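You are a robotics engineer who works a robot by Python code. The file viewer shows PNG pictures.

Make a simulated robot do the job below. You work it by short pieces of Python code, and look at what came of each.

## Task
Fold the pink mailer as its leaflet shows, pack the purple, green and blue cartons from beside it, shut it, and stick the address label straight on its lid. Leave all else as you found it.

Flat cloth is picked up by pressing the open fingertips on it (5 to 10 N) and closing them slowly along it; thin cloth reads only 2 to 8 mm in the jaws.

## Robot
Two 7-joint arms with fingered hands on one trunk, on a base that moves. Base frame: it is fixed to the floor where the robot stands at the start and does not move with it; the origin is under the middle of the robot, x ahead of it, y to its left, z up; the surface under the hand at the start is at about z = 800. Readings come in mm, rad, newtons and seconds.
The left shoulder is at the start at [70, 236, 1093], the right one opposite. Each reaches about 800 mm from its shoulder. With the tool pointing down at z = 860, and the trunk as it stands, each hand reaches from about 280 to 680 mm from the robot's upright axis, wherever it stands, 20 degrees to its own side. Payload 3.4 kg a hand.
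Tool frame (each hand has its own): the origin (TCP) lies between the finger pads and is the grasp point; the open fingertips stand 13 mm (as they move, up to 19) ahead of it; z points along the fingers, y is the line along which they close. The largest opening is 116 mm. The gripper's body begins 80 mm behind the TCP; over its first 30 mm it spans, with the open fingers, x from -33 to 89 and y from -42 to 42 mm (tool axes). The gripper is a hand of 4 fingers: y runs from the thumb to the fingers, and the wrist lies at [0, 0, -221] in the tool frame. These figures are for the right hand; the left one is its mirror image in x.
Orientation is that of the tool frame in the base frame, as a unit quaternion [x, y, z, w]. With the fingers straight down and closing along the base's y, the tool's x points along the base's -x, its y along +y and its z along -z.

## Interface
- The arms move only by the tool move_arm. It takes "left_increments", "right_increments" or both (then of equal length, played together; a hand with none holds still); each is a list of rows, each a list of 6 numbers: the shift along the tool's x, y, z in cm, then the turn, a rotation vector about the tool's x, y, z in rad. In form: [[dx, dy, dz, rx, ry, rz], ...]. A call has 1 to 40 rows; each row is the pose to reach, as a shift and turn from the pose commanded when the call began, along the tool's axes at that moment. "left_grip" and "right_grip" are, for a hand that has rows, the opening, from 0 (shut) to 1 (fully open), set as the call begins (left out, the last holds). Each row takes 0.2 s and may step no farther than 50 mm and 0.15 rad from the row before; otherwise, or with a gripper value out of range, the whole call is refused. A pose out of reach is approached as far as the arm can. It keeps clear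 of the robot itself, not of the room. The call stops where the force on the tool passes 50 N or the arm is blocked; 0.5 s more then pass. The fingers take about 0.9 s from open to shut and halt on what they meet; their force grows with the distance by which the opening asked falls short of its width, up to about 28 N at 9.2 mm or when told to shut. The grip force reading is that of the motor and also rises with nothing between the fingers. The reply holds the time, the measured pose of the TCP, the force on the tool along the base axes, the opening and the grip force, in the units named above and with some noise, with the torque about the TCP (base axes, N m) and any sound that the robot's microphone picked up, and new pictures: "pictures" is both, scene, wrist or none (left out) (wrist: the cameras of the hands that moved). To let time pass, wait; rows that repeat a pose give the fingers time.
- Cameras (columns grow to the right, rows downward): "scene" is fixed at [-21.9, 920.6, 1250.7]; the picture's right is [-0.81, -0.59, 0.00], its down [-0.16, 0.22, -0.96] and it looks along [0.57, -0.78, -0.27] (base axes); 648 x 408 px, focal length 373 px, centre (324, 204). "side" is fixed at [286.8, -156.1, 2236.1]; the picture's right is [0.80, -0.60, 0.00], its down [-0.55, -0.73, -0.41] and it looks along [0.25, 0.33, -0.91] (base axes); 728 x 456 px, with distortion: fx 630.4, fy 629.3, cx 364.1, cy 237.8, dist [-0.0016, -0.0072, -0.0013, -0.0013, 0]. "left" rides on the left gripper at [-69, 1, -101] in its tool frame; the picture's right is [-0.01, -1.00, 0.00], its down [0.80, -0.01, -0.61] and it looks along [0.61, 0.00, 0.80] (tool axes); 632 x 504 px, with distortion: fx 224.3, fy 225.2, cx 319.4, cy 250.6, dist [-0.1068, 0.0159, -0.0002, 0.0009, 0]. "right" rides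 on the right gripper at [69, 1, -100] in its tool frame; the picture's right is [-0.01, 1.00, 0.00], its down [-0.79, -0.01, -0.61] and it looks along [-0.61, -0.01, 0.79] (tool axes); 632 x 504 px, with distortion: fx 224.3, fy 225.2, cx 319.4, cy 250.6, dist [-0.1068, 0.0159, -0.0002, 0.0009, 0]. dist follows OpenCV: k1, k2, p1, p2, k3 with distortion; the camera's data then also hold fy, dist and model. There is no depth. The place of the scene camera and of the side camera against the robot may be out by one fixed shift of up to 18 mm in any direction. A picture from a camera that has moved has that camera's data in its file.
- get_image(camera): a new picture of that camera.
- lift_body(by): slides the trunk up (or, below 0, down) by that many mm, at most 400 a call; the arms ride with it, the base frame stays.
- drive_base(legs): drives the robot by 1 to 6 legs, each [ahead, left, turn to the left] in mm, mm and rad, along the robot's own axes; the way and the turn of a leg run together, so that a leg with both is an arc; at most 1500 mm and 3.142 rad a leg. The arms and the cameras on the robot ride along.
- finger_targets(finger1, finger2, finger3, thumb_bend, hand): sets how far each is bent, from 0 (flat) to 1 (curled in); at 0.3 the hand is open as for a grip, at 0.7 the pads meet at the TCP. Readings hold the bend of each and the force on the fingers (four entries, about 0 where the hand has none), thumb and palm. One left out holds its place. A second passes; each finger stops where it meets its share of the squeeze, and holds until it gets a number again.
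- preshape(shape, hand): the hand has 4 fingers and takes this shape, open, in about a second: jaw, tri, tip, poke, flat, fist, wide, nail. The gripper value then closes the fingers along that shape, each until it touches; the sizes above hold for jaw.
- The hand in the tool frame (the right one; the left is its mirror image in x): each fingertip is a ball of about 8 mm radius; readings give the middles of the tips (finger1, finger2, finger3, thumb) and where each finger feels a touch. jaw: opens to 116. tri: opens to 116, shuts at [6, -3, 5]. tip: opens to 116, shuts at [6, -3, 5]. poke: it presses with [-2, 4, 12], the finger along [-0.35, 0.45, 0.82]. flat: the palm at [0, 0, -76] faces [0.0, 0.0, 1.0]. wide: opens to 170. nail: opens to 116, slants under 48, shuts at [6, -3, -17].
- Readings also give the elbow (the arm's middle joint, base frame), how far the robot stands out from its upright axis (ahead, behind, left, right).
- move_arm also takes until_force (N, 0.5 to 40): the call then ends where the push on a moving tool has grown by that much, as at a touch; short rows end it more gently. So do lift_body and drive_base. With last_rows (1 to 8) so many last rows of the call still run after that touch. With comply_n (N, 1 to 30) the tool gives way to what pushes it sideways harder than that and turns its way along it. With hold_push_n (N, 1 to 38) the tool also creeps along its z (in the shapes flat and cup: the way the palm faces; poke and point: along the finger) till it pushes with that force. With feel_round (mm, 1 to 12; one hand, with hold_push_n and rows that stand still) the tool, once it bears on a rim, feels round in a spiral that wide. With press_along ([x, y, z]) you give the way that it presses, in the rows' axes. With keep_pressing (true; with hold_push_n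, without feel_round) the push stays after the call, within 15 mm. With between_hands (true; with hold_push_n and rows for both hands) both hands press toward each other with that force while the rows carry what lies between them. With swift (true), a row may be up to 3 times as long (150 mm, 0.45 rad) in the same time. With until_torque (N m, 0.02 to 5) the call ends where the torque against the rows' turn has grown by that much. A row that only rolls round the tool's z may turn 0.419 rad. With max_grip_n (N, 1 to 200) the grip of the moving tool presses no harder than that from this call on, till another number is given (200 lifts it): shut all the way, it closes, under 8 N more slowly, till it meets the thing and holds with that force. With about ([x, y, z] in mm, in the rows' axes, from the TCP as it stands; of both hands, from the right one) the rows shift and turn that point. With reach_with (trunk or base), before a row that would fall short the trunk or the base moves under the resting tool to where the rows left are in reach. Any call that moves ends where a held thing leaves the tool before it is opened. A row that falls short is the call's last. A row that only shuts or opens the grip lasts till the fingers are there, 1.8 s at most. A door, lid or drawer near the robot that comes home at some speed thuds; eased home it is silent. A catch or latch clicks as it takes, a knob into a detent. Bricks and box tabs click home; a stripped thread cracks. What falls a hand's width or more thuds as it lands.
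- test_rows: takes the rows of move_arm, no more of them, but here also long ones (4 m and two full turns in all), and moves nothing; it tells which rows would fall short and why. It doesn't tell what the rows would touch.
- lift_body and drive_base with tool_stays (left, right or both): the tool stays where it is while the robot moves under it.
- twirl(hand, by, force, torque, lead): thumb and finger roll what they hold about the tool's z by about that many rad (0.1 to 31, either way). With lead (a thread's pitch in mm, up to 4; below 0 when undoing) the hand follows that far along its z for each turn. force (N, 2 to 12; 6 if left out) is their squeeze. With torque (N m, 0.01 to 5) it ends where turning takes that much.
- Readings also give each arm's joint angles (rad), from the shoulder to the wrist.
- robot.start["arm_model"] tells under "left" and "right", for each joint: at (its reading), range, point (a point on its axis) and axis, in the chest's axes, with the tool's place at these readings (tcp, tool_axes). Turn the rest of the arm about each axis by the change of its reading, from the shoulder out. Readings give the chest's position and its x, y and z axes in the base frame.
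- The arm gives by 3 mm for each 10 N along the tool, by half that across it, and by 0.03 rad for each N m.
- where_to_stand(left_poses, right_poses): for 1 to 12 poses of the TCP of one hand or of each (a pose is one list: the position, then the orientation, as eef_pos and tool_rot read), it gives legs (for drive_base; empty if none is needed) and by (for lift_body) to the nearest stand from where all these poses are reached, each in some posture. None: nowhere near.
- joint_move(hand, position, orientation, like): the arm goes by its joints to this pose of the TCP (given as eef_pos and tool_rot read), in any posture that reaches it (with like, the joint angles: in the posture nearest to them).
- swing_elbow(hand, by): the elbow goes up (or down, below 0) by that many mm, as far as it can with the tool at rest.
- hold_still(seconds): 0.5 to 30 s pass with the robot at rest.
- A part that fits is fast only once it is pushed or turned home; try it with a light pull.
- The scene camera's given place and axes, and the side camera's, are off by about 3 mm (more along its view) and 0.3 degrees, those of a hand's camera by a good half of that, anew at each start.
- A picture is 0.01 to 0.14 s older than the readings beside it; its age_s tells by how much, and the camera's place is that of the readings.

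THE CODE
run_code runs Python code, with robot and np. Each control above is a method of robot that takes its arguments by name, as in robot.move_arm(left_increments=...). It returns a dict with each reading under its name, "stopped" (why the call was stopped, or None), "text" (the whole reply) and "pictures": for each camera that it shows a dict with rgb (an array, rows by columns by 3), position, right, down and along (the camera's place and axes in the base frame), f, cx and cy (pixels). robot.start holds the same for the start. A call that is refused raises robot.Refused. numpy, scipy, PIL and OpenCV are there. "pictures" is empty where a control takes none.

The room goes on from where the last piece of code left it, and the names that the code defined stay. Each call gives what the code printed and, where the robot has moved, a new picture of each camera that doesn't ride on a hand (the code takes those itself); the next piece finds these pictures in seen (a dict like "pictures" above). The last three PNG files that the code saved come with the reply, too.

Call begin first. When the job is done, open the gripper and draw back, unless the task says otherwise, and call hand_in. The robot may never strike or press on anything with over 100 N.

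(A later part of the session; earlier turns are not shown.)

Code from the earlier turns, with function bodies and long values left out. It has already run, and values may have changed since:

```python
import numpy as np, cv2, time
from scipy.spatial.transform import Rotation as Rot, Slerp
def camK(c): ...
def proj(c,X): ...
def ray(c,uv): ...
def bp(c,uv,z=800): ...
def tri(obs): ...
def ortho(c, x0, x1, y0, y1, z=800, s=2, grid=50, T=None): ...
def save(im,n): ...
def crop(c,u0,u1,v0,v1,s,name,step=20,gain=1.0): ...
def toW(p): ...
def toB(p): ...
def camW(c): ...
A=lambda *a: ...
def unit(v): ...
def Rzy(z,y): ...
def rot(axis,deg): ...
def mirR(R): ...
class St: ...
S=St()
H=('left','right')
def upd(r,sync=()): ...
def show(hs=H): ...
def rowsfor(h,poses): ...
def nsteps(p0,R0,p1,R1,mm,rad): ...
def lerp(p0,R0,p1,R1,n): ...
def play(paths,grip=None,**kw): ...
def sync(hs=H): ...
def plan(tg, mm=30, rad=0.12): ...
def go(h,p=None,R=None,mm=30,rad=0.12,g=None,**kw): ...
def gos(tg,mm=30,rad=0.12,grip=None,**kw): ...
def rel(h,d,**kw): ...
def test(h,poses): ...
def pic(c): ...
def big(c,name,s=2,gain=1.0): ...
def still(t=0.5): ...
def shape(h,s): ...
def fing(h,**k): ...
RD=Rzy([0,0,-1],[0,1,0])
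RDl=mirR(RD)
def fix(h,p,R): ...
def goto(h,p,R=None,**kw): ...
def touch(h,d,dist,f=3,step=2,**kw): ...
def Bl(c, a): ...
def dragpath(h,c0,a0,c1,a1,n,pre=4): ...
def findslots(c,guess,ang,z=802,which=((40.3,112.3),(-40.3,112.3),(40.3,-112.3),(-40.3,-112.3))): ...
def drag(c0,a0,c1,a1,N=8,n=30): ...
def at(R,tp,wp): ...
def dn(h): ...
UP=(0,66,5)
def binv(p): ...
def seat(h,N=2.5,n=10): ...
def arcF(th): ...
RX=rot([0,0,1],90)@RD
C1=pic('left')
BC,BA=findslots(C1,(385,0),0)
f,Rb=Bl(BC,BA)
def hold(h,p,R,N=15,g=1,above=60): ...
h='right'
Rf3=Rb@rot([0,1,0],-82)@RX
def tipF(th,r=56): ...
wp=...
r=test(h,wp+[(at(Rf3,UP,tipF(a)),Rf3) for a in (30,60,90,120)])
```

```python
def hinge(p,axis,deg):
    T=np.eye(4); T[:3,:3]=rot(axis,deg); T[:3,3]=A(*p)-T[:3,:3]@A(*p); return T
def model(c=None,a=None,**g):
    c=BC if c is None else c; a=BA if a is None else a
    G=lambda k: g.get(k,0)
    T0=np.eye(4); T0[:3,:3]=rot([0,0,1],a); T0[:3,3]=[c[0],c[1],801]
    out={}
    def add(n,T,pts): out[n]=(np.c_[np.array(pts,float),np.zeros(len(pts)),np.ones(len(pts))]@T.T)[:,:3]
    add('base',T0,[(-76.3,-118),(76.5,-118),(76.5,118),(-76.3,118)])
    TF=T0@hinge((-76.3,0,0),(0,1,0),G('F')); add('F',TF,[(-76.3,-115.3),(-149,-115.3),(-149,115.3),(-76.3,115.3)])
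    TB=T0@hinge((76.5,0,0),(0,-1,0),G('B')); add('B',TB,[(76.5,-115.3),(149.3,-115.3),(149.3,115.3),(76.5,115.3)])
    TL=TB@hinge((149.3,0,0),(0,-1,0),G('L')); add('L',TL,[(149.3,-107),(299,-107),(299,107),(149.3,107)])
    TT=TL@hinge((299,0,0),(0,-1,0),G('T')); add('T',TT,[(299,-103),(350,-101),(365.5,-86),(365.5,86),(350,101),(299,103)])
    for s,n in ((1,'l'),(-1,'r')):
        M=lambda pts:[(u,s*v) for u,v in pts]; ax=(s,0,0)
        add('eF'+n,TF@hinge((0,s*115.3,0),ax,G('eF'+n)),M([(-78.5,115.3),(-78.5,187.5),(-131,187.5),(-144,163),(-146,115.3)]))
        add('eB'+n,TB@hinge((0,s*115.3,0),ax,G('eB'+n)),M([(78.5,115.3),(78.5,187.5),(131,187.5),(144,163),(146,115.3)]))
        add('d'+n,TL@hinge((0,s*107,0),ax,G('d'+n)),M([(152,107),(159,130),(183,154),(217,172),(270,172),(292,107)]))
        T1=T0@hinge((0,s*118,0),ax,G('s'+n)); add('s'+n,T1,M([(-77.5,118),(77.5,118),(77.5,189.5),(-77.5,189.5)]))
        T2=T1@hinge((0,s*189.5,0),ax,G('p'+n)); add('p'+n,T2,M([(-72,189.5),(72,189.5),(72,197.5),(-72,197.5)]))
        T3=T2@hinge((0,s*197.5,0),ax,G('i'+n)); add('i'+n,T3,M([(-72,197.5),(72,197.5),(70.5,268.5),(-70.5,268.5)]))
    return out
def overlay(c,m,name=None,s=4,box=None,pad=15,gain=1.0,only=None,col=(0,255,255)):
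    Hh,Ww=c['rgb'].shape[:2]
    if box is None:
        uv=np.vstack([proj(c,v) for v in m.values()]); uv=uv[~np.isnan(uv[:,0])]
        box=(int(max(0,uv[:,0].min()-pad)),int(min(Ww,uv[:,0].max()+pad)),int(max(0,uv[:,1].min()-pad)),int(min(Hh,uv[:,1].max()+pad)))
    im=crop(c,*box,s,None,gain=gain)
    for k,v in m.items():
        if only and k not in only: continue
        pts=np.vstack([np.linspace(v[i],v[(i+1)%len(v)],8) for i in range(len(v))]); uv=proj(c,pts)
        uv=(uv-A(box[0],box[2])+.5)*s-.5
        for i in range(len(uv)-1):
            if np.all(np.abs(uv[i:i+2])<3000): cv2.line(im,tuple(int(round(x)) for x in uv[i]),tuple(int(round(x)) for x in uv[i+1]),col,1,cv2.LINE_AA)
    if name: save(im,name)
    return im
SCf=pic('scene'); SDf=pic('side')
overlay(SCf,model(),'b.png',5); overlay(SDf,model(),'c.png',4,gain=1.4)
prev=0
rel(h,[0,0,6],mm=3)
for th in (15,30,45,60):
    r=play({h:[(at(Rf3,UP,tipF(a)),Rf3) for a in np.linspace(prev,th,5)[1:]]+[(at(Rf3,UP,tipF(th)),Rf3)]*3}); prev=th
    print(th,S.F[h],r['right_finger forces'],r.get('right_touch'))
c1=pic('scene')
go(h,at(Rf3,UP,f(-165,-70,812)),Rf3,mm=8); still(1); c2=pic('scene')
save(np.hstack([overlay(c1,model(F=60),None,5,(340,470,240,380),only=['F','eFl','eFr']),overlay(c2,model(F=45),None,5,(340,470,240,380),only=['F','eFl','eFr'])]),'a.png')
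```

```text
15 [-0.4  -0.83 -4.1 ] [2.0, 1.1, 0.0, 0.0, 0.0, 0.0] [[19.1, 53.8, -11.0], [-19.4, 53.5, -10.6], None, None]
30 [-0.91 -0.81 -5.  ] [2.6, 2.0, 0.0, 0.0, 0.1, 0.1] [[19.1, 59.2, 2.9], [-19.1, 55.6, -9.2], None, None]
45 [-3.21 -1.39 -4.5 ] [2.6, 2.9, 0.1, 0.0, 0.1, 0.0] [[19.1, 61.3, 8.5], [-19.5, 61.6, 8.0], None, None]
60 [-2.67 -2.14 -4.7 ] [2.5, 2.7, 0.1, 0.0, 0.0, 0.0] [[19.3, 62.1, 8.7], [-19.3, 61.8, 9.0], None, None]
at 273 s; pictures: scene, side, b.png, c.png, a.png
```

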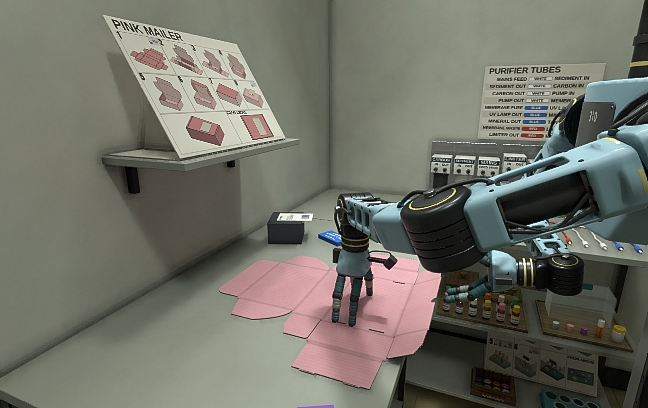

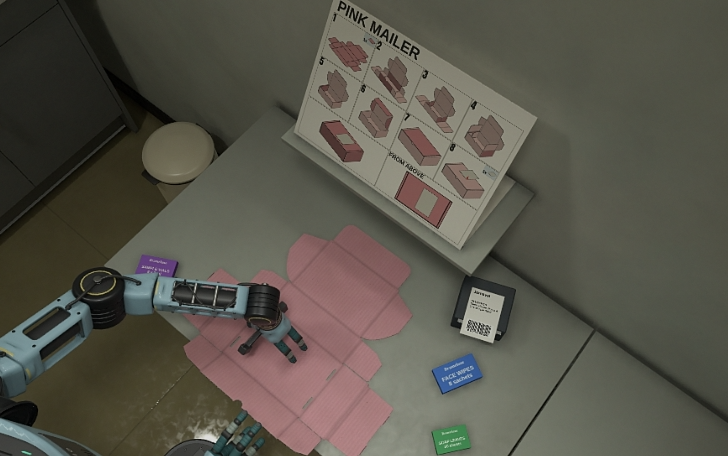

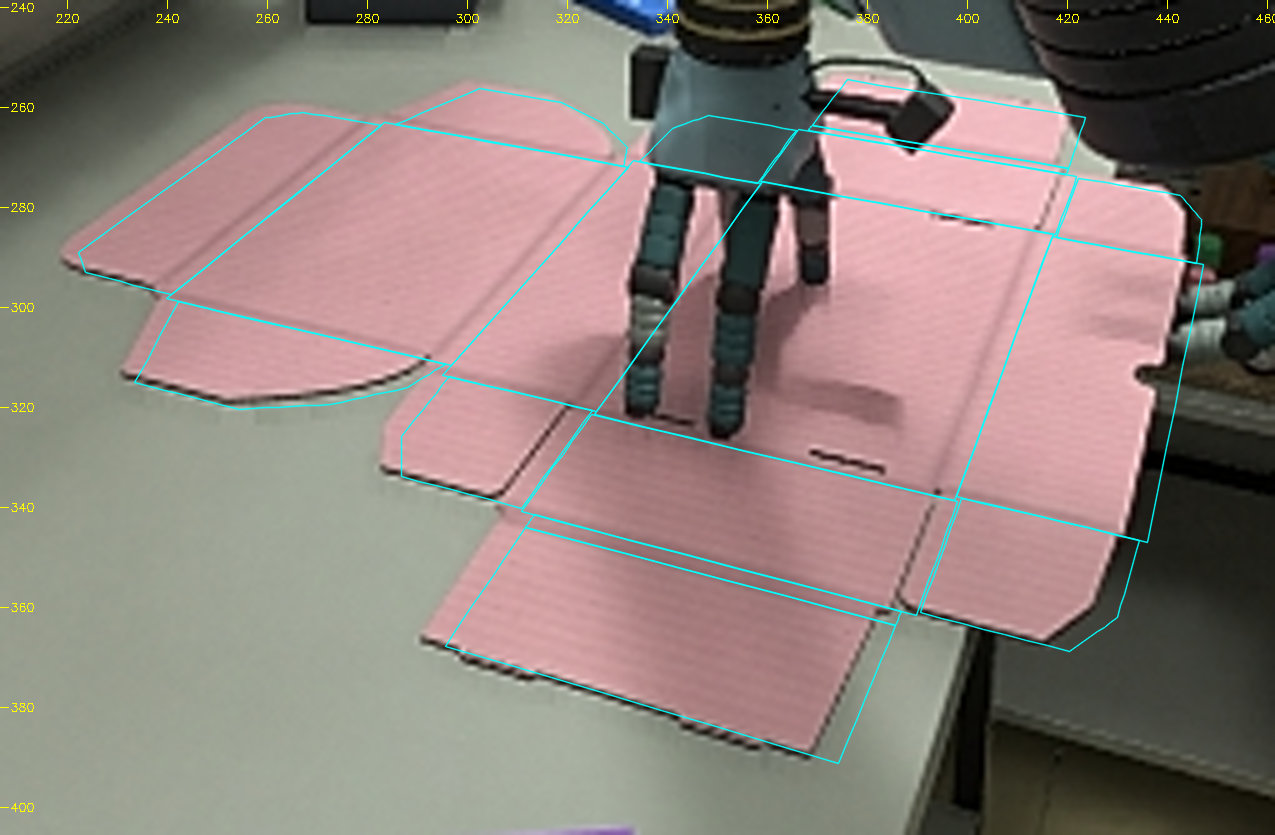

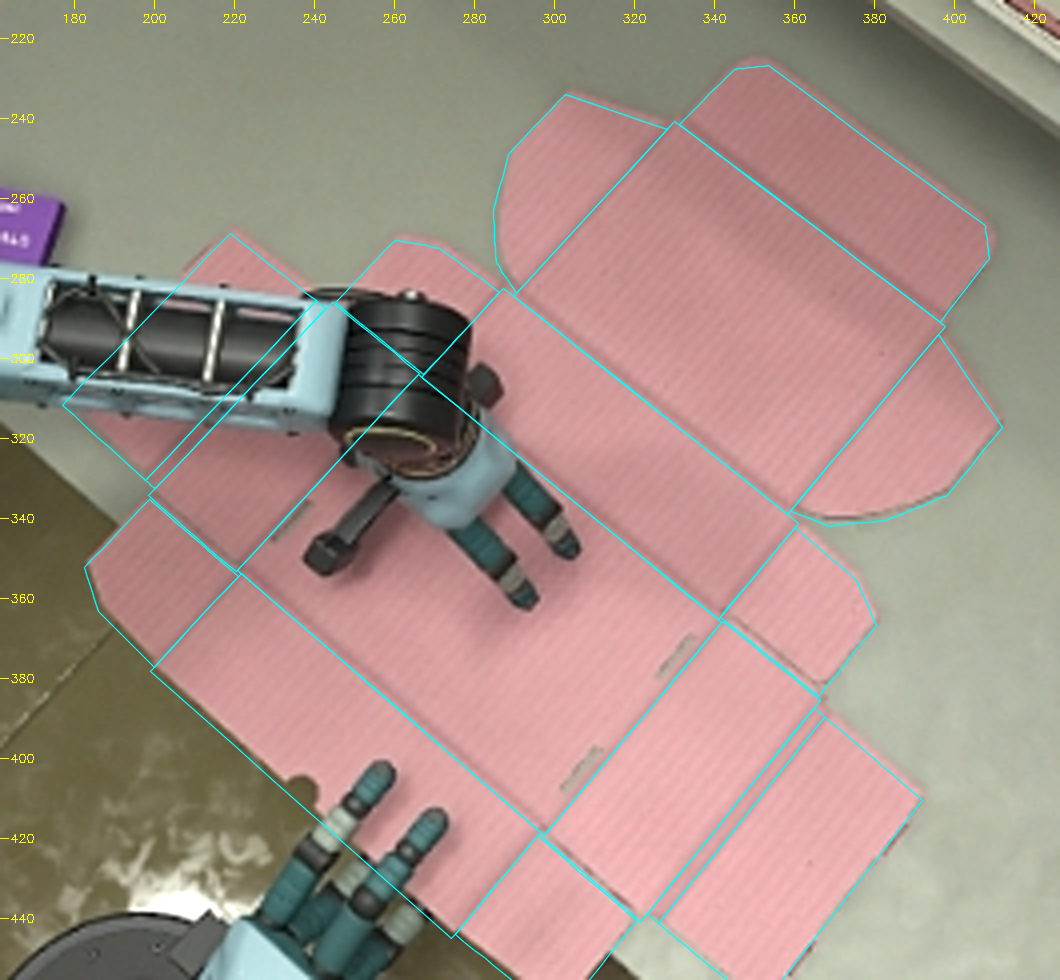

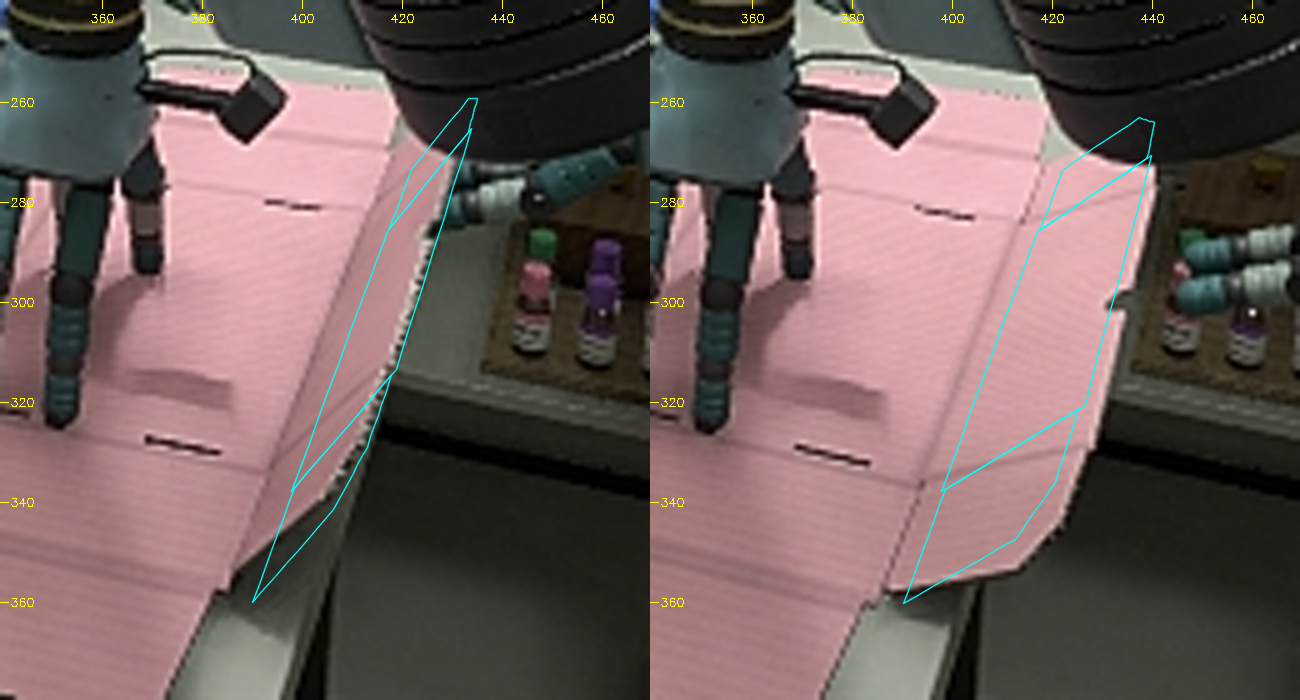

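```python
from scipy.optimize import least_squares
def calib(c,pairs,wr=600,wt=0.03):
    X=np.array([p[0] for p in pairs]);U=np.array([p[1] for p in pairs])
    def mk(x):
        d=dict(c); Q=Rot.from_rotvec(x[3:]).as_matrix(); d['position']=c['position']+x[:3]
        for k in ('right','down','along'): d[k]=Q@c[k]
        return d
    s=least_squares(lambda x: np.r_[(proj(mk(x),X)-U).ravel(),x[3:]*wr*0.1,x[:3]*wt],np.zeros(6))
    print(s.x.round(4).tolist(),np.abs(proj(mk(s.x),X)-U).max()); return mk(s.x)
g=lambda x,y:(220+(x-67)/5,240+(y-7)/5)
pr=[((70.5,268.5),(421,637)),((-70.5,268.5),(808,755)),((-131,187.5),(1044,637)),((131,187.5),(382,465)),((270,172),(122,371)),((-77.5,117),(937,490)),((-77.5,-117),(1038,228)),((270,-172),(468,81)),((77.5,117),(568,406))]
SCc=calib(SCf,[(f(*a,802),g(*b)) for a,b in pr])
g=lambda x,y:(180+(x-74)/4,220+(y-38)/4)
pr=[((270,172),(568,91)),((270,-172),(1003,427)),((70.5,268.5),(231,229)),((-77.5,-117),(543,832)),((77.5,-117),(724,617)),((131,187.5),(396,238)),((131,-187.5),(878,620)),((-131,187.5),(86,566)),((40.3,-112.3),(677,657)),((-40.3,-112.3),(581,769))]
SDc=calib(SDf,[(f(*a,802),g(*b)) for a,b in pr])
_pic0=lambda c: camW(robot.get_image(camera=c)['pictures'][c])
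def pic(c):
    d=_pic0(c); ref={'scene':SCc,'side':SDc}.get(c)
    if ref is not None:
        for k in ('position','right','down','along'): d[k]=ref[k]
    return d
def fitang(c,uv,key,panel,idx,lo=-30,hi=200,**g):
    best=min(((np.linalg.norm(proj(c,model(**{**g,key:a})[panel][idx])[0]-A(*uv)),a) for a in np.arange(lo,hi,0.5)))
    print(key,best[1],'res',round(best[0],1)); return best[1]
c2=pic('scene')
overlay(c2,model(F=25),'a.png',6,(280,470,240,400))
```

```text
[-11.0162, -2.1408, 2.2743, 0.0042, 0.0004, 0.0033] 1.0284609608619348
[-8.5029, 0.5999, 2.0836, -0.0011, -0.0037, -0.0011] 0.9433043156475378
at 273 s; pictures: a.png
```

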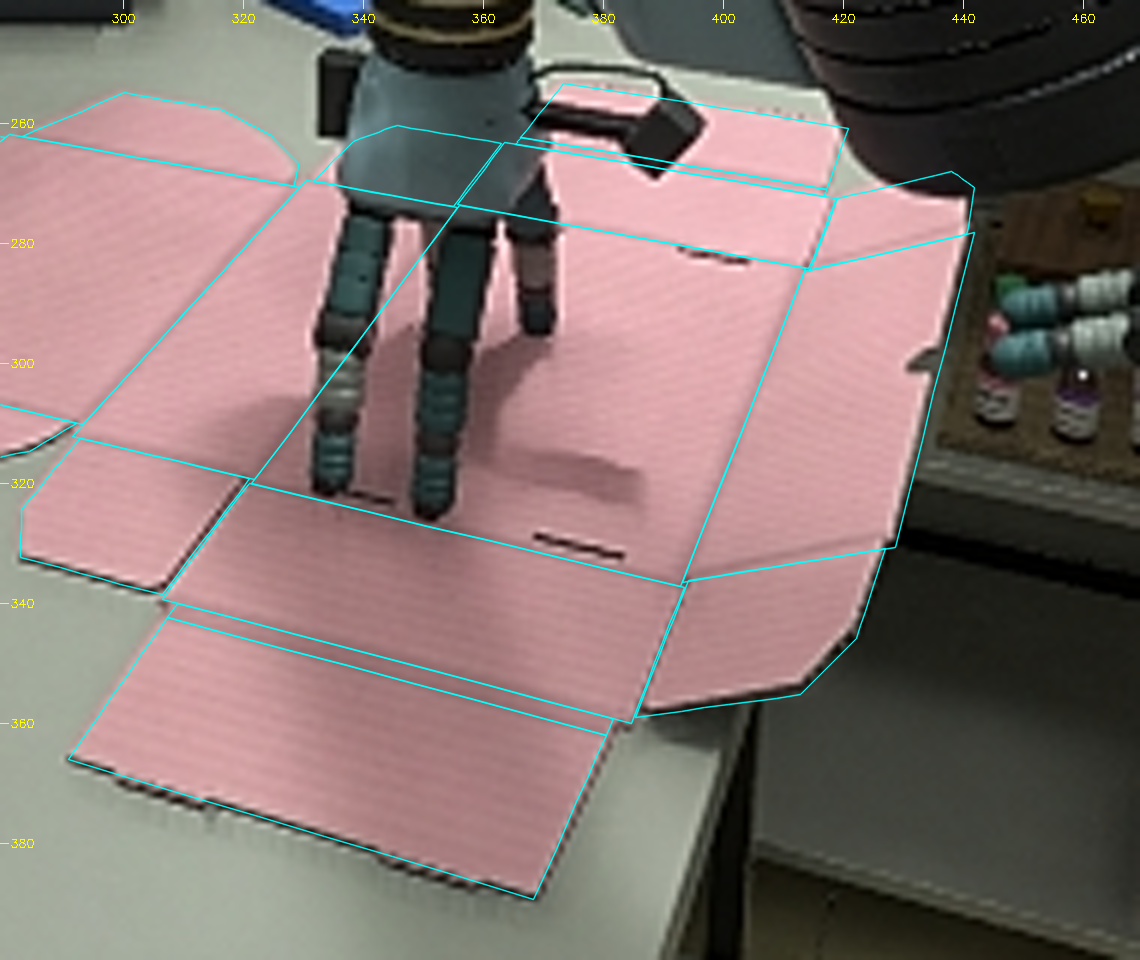

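```python
sync(); rel('left',[0,0,70]); 
gos({'right':[(at(Rf3,UP,f(-165,-80,870)),Rf3),(A(350,-160,910),Rb@rot([0,1,0],-40)@RX),(A(350,-160,930),RX),(A(330,-120,930),RD)],
     'left':[(A(400,150,950),RDl)]}); sync()
upd(robot.drive_base(legs=[[70,0,0]]),sync=H)
gos({'left':[(A(430,250,1060),RDl)],'right':[(A(380,-100,1060),RD)]})
upd(robot.lift_body(by=-110),sync=H); print(toW(S.r['chest position'])); show()
c=pic('side'); 
Rsl=lambda t: mirR(rot([1,0,0],t)@RD)
Rl0=rot([0,1,0],20)@Rsl(84); print(Rl0)
TA=(-19,-66,5)
print([ (at(Rl0,TA,A(0,0,0))+Rl0@A(*t)).round(1) for t in [(-19,-66,5),(19,-66,5),(-79,0,-100),(0,0,-221)]])
def poseB(th,v=98,r=88.5,off=-10,lag=20,t=84):
    Q=rot([0,-1,0],th); R=Rb@Q@rot([0,1,0],lag)@Rsl(t)
    w=Q@A(r,0,off); return at(R,TA,f(76.5+w[0],v,801+w[2])),R
wp=[(A(500,260,930),Rsl(45)),(at(Rl0,TA,f(165,215,860)),Rl0),(at(Rl0,TA,f(165,200,827)),Rl0),(at(Rl0,TA,f(165,98,827)),Rl0)]+[poseB(a) for a in (25,45,65)]
r=test('left',wp)
r=test('right',[(f(-135,0,860),RD),(f(-138,0,815),RD)])
```

```text
OFF left [-5.6 -0.5 -8.8]
[ -25.29    1.34 1101.9 ]
left p [431.9 251.2 948.5] err [0. 0. 0.] z [ 0. -0. -1.] y [ 0. -1.  0.] F [-0.  -0.6  0.4] w 115.0 ff [0.1, 0.0, 0.0, 0.0, 0.0, 0.0]
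    q [ 1.39  0.98 -1.13  1.85  1.55 -1.87 -0.72] elb [ 215.  451. 1079.] bend [0.3, 0.3, 0.3, 0.31] t 286.8
right p [381.8 -98.  948.9] err [0. 0. 0.] z [ 0.  0. -1.] y [0. 1. 0.] F [0.6 0.3 0.9] w 115.9 ff [0.0, 0.0, 0.0, 0.0, 0.0, 0.0]
    q [ 1.55  0.65 -1.33  1.96  1.65 -1.79 -0.25] elb [ 275. -379. 1103.] bend [0.3, 0.3, 0.3, 0.3] t 286.8
[[ 0.94  0.34 -0.04]
 [ 0.   -0.1  -0.99]
 [-0.34  0.93 -0.1 ]]
[array([0., 0., 0.]), array([ 35.7,   0. , -13. ]), array([-30.2,  97.5,  92.5]), array([ 48.4, 217.9,  77.4])]
left hand would fall short: row 2, 3, 4 (row 2: the arm is stretched; short by 30.0 mm and 0.209 rad; another posture of the arm reaches the last pose; with reach_with the robot looks for a place from which the rows are in reach)
left fingertips at the last pose, as now bent (base frame): [[349.0, 318.0, 969.0], [375.0, 324.0, 996.0], [462.0, 359.0, 903.0], [435.0, 354.0, 877.0]]
every row is in reach
right fingertips at the last pose, as now bent (base frame): [[171.0, 255.0, 810.0], [208.0, 264.0, 811.0], [239.0, 136.0, 811.0], [202.0, 127.0, 811.0]]
at 287 s; pictures: scene, side
```

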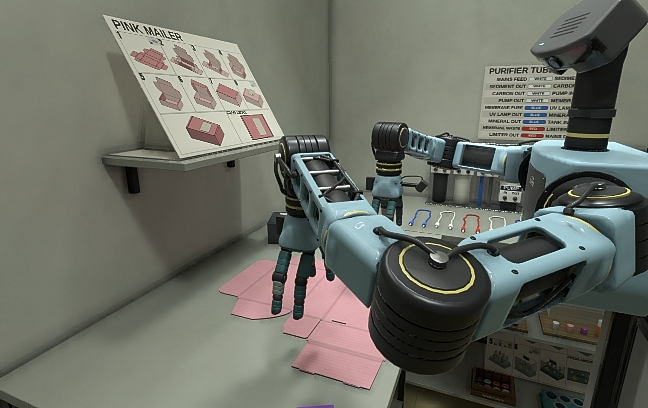

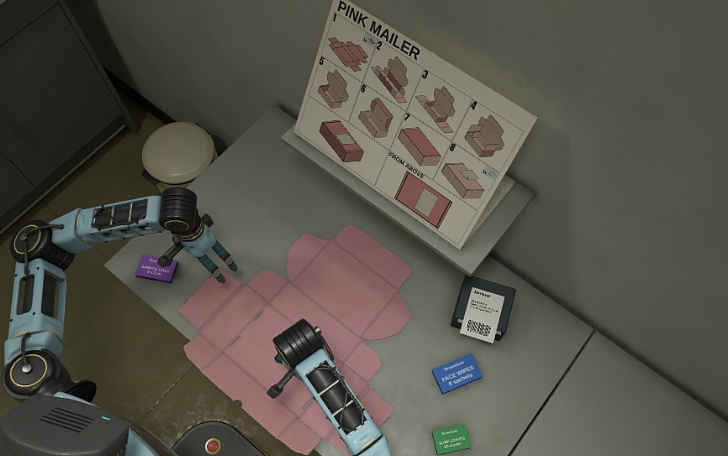

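```python
upd(robot.drive_base(legs=[[70,40,0]]),sync=H); print(toW(S.r['chest position']))
r1=test('left',wp)
wr=[(f(-135,-20,900),RD),(f(-135,-20,865),RD)]
r2=test('right',wr+[(f(-138,-20,815),RD)])
if 'every row' in r1['text'] and 'every row' in r2['text']:
    gos({'left':wp[:2]}); sync('left'); goto('left',*wp[2],mm=12)
    gos({'right':wr}); sync('right'); goto('right',*wr[1]); show()
    print([binv(t).round(1) for t in S.tips['left']])
    big(pic('left'),'a.png')
```

```text
[  43.73   41.23 1099.6 ]
every row is in reach
left fingertips at the last pose, as now bent (base frame): [[350.0, 319.0, 968.0], [376.0, 325.0, 995.0], [463.0, 361.0, 903.0], [436.0, 355.0, 876.0]]
right hand would fall short: row 1, 2, 3 (row 1: joint 4 at its end (1 is at the shoulder); short by 22.0 mm and 0.0 rad; the last pose is in reach with the trunk moved by 50.0 mm; with reach_with the robot looks for a place from which the rows are in reach)
right fingertips at the last pose, as now bent (base frame): [[178.0, 236.0, 810.0], [215.0, 245.0, 811.0], [246.0, 117.0, 810.0], [209.0, 108.0, 810.0]]
at 289 s; pictures: scene, side
```

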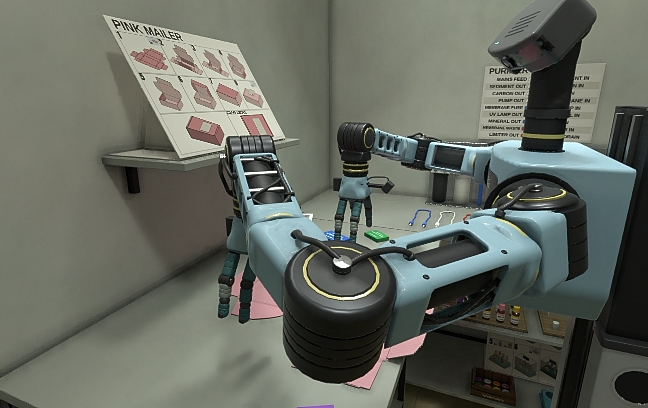

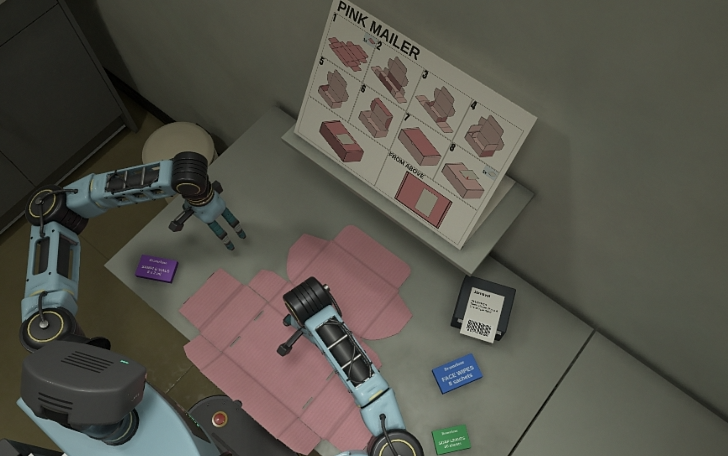

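```python
Rp=rot([0,1,0],18)@RD; FR=(-19,0,5)
wr=[(at(Rp,FR,f(-133,20,900)),Rp),(at(Rp,FR,f(-133,20,856)),Rp)]
r2=test('right',wr+[(at(Rp,FR,f(-138,20,815)),Rp)])
if 'every row' in r1['text'] and 'every row' in r2['text']:
    gos({'left':wp[:2]}); sync('left'); goto('left',*wp[2],mm=12)
    gos({'right':wr[:1]}); sync('right'); goto('right',*wr[1]); show()
    print([binv(t).round(1) for t in S.tips['left']])
    big(pic('left'),'a.png')
```

```text
every row is in reach
right fingertips at the last pose, as now bent (base frame): [[152.0, 271.0, 827.0], [188.0, 280.0, 816.0], [218.0, 151.0, 815.0], [183.0, 143.0, 827.0]]
left p [587.8 198.8 882. ] err [-0.5 -0.2 -0.7] z [-0.04 -0.99 -0.1 ] y [ 0.34 -0.1   0.93] F [ 0.4 -0.4 -0.6] w 115.0 ff [0.0, 0.0, 0.0, 0.1, 0.1, 0.0]
    q [ 0.86  0.67 -0.86  0.95  2.49 -1.47 -1.36] elb [291. 431. 966.] bend [0.3, 0.3, 0.3, 0.31] t 296.5
right p [236.4  20.1 867. ] err [2.3 0.4 0.4] z [-0.32  0.01 -0.95] y [0.   1.   0.01] F [-0.  -0.5 -0.7] w 115.9 ff [0.0, 0.0, 0.0, 0.1, 0.0, 0.0]
    q [ 1.36  0.41 -1.51  2.31  1.72 -1.58  0.34] elb [ 369. -277. 1046.] bend [0.3, 0.3, 0.3, 0.3] t 296.5
[array([209.3, 185.5, 950.2]), array([244.8, 185.3, 936.3]), array([200.3, 200.5, 813.6]), array([164.3, 200.5, 826.1])]
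at 297 s; pictures: scene, side, a.png
```

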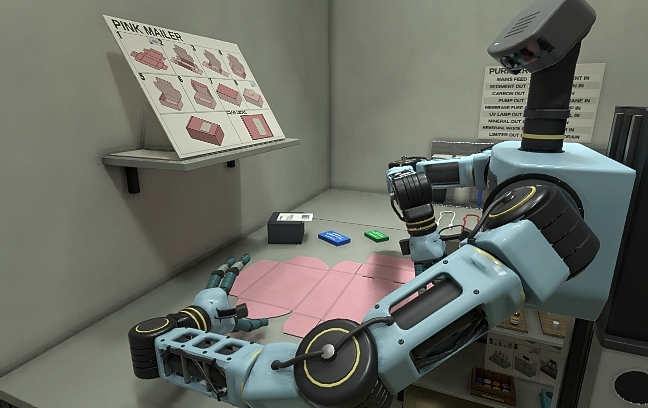

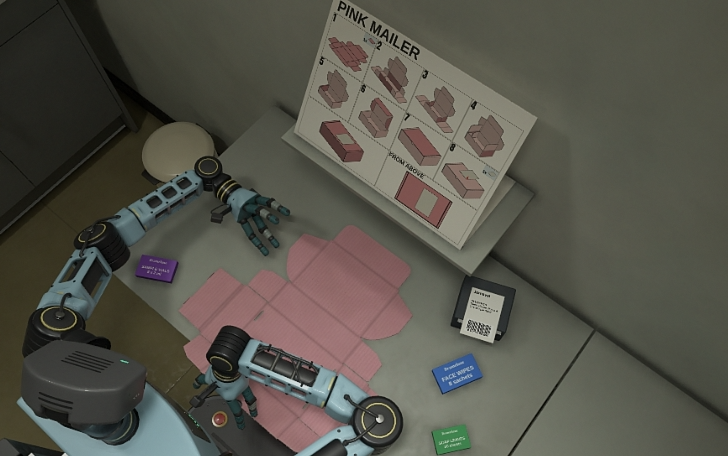

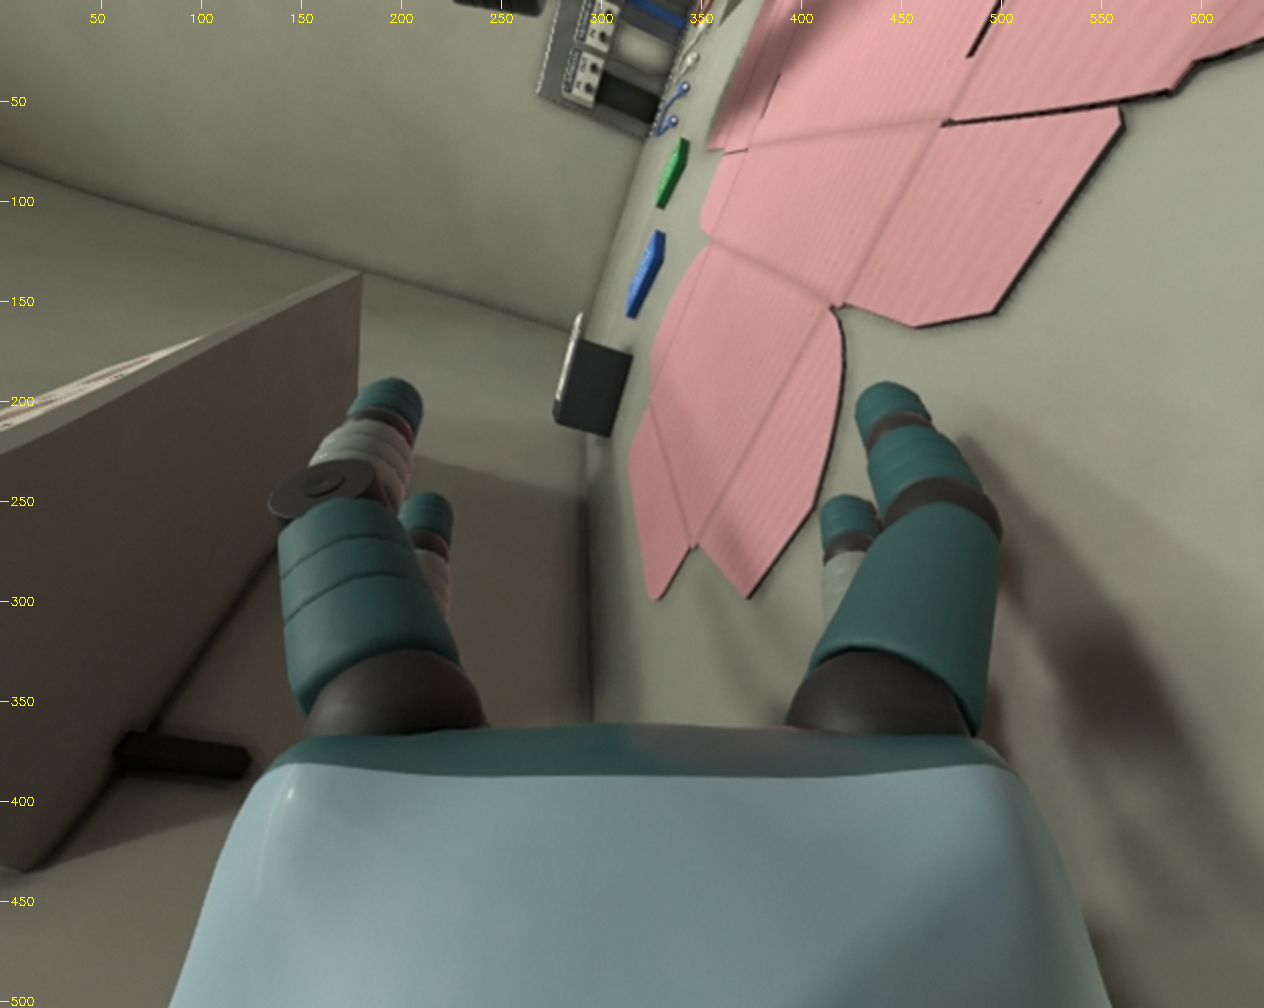

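```python
ims=[]
for u,z in ((-134,838),(-136,828),(-138,819)):
    go('right',at(Rp,FR,f(u,20,z)),Rp,mm=3); r=still(0.6)
    print(z,S.F['right'],r['right_finger forces'])
    ims.append(crop(pic('left'),300,560,20,330,1.8,None,step=0))
save(np.hstack(ims),'a.png')
```

```text
838 [-0.25  0.26  0.4 ] [0.0, 0.0, 0.2, 0.0, 0.1, 0.1]
828 [-0.31 -0.44  1.6 ] [0.1, 0.1, 0.9, 0.0, 0.1, 0.0]
819 [ 1.05 -0.35  2.7 ] [0.0, 0.4, 1.5, 0.0, 0.1, 0.1]
at 302 s; pictures: scene, side, a.png
```

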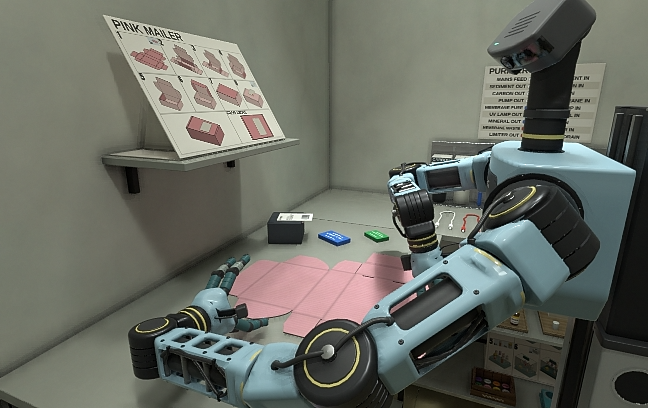

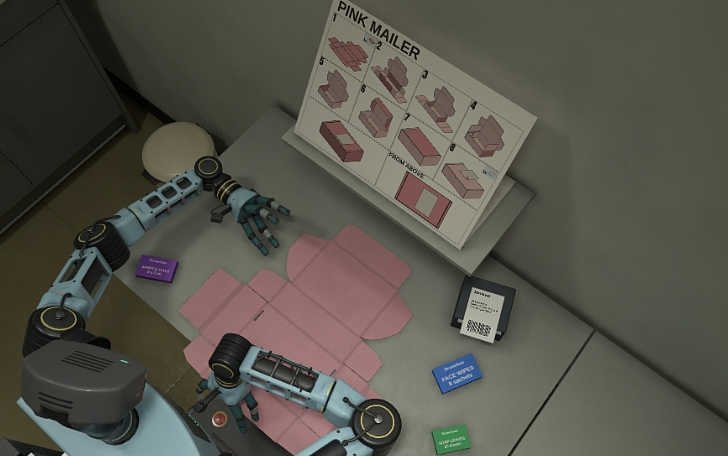

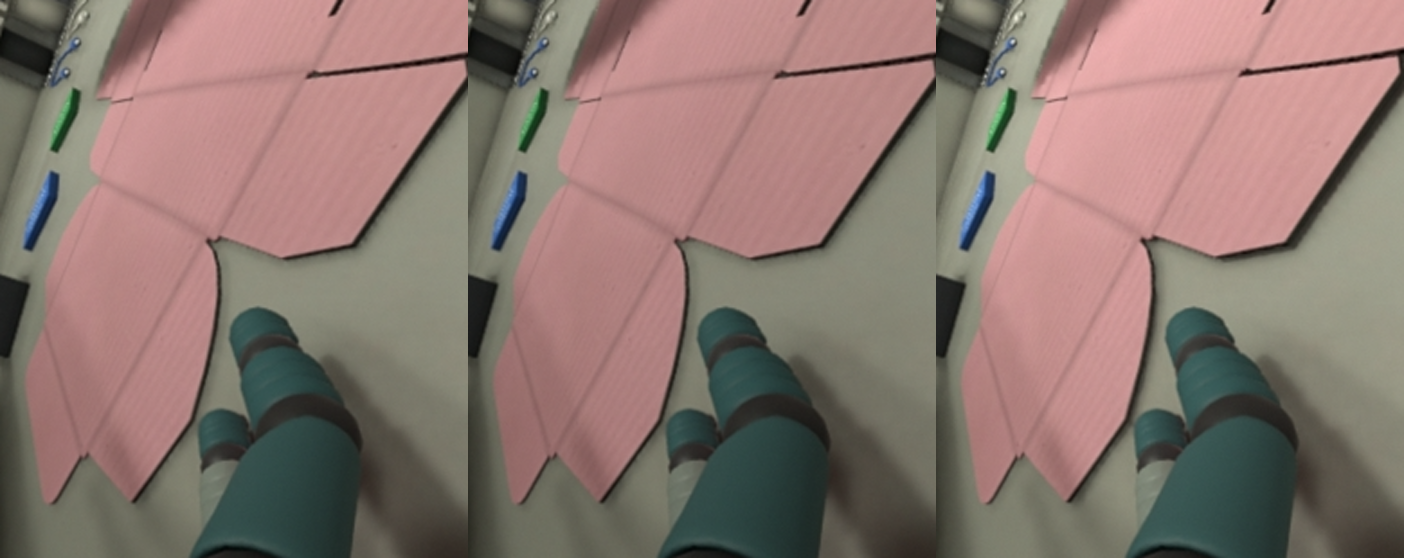

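```python
ims=[]
for u,z in ((-138,814),(-138,810),(-138,806)):
    go('right',at(Rp,FR,f(u,20,z)),Rp,mm=2); r=still(0.6)
    print(z,S.F['right'],r['right_finger forces'],[binv(t).round(1) for t in S.tips['right'][1:3]])
    ims.append(crop(pic('left'),300,560,20,330,1.8,None,step=0))
save(np.hstack(ims),'a.png')
```

```text
814 [-0.37  0.19  1.6 ] [0.0, 0.8, 1.5, 0.1, 0.1, 0.1] [array([-135.5,   85.4,  816.8]), array([-136.6,  -45.7,  815.4])]
810 [-1.34  0.84  1.6 ] [0.0, 0.2, 1.5, 0.0, 0.0, 0.0] [array([-134.7,   85.4,  812.7]), array([-135.4,  -46.2,  812.8])]
806 [1.01 0.79 5.9 ] [0.0, 1.1, 4.3, 0.1, 0.1, 0.0] [array([-134.6,   87.9,  809.4]), array([-136.8,  -45.3,  808.1])]
at 307 s; pictures: scene, side, a.png
```

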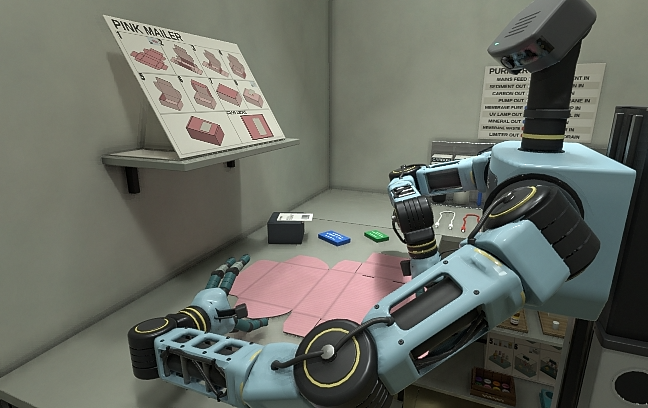

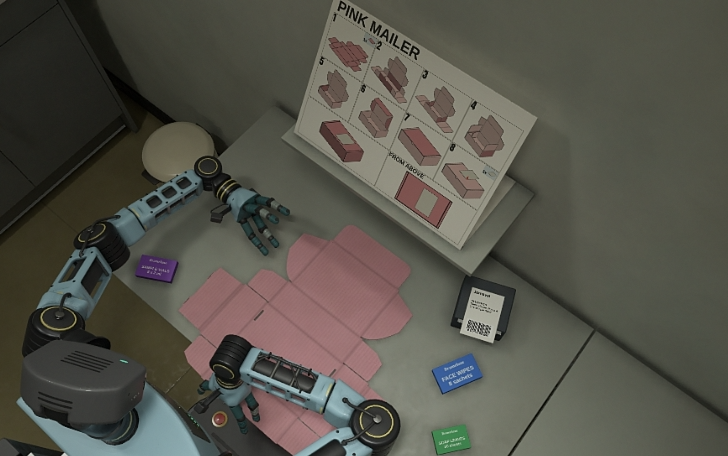

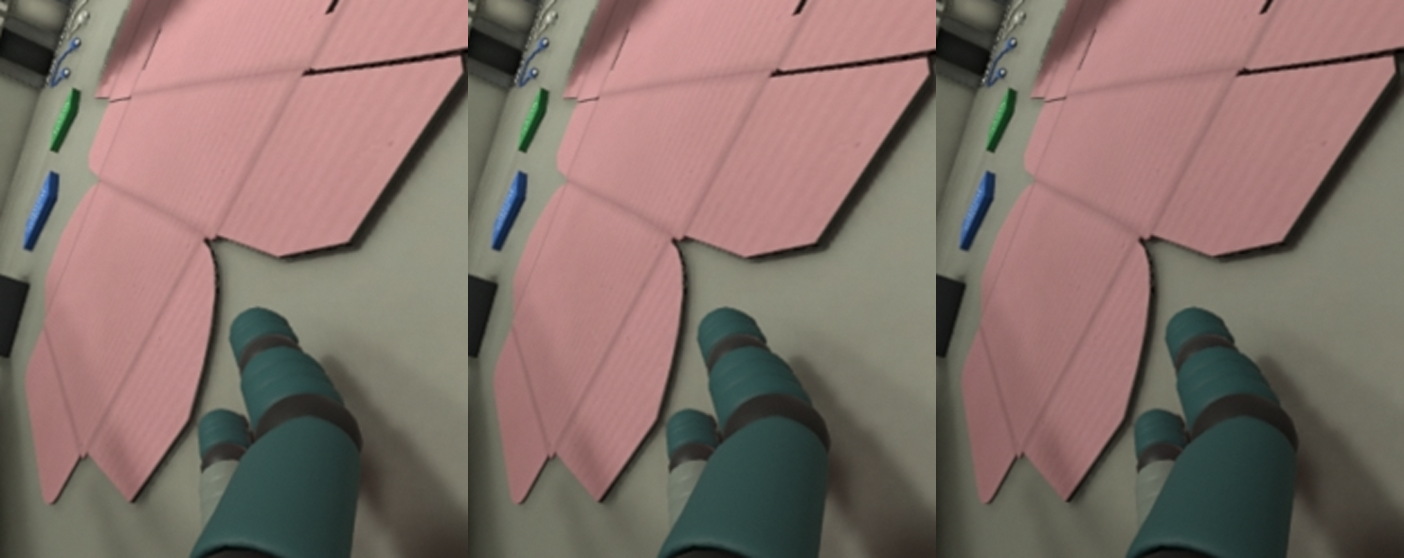

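```python
ims=[]
for u,z in ((-138,803),(-138,800),(-138,797)):
    go('right',at(Rp,FR,f(u,20,z)),Rp,mm=1.5); r=still(0.6)
    print(z,S.F['right'],r['right_finger forces'],[binv(t).round(1) for t in S.tips['right'][1:3]])
    ims.append(crop(pic('left'),300,560,20,330,1.8,None,step=0))
    if S.F['right'][2]>12: break
save(np.hstack(ims),'a.png')
```

```text
803 [-0.49  0.53  5.7 ] [0.0, 2.0, 3.6, 0.1, 0.1, 0.1] [array([-135.2,   87.6,  805.7]), array([-135.4,  -44.9,  805.9])]
800 [ 0.68 -0.16  5.4 ] [0.1, 2.1, 3.7, 0.0, 0.1, 0.0] [array([-135.6,   86.7,  801.9]), array([-135.7,  -46.5,  800.6])]
797 [0.51 0.39 5.9 ] [0.0, 1.6, 4.1, 0.1, 0.1, 0.0] [array([-134.8,   84.9,  800.8]), array([-135.7,  -46.9,  799.4])]
at 311 s; pictures: scene, side, a.png
```

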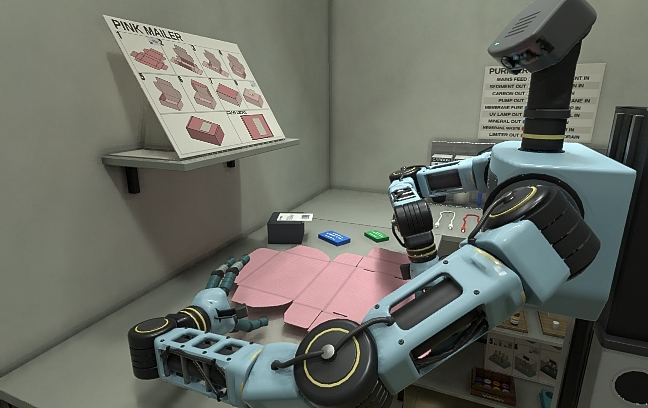

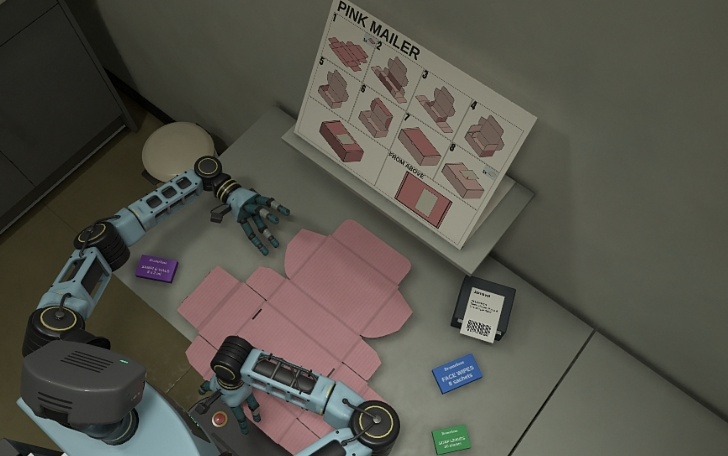

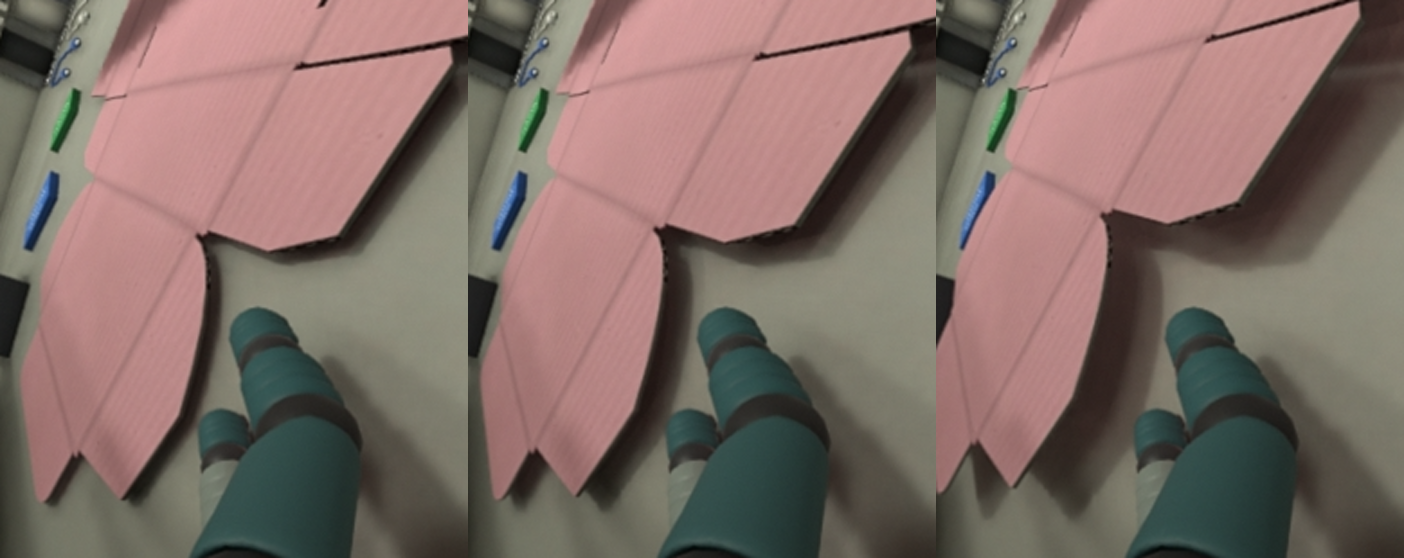

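```python
go('right',at(Rp,FR,f(-138,20,794.5)),Rp,mm=1.0); r=still(0.8); print(S.F['right'])
c=pic('left'); cs=pic('scene')
crop(c,280,560,20,330,3,'a.png'); crop(cs,200,420,220,360,5,'b.png')
```

```text
[-0.66  0.67  6.7 ]
at 313 s; pictures: scene, side, a.png, b.png
```

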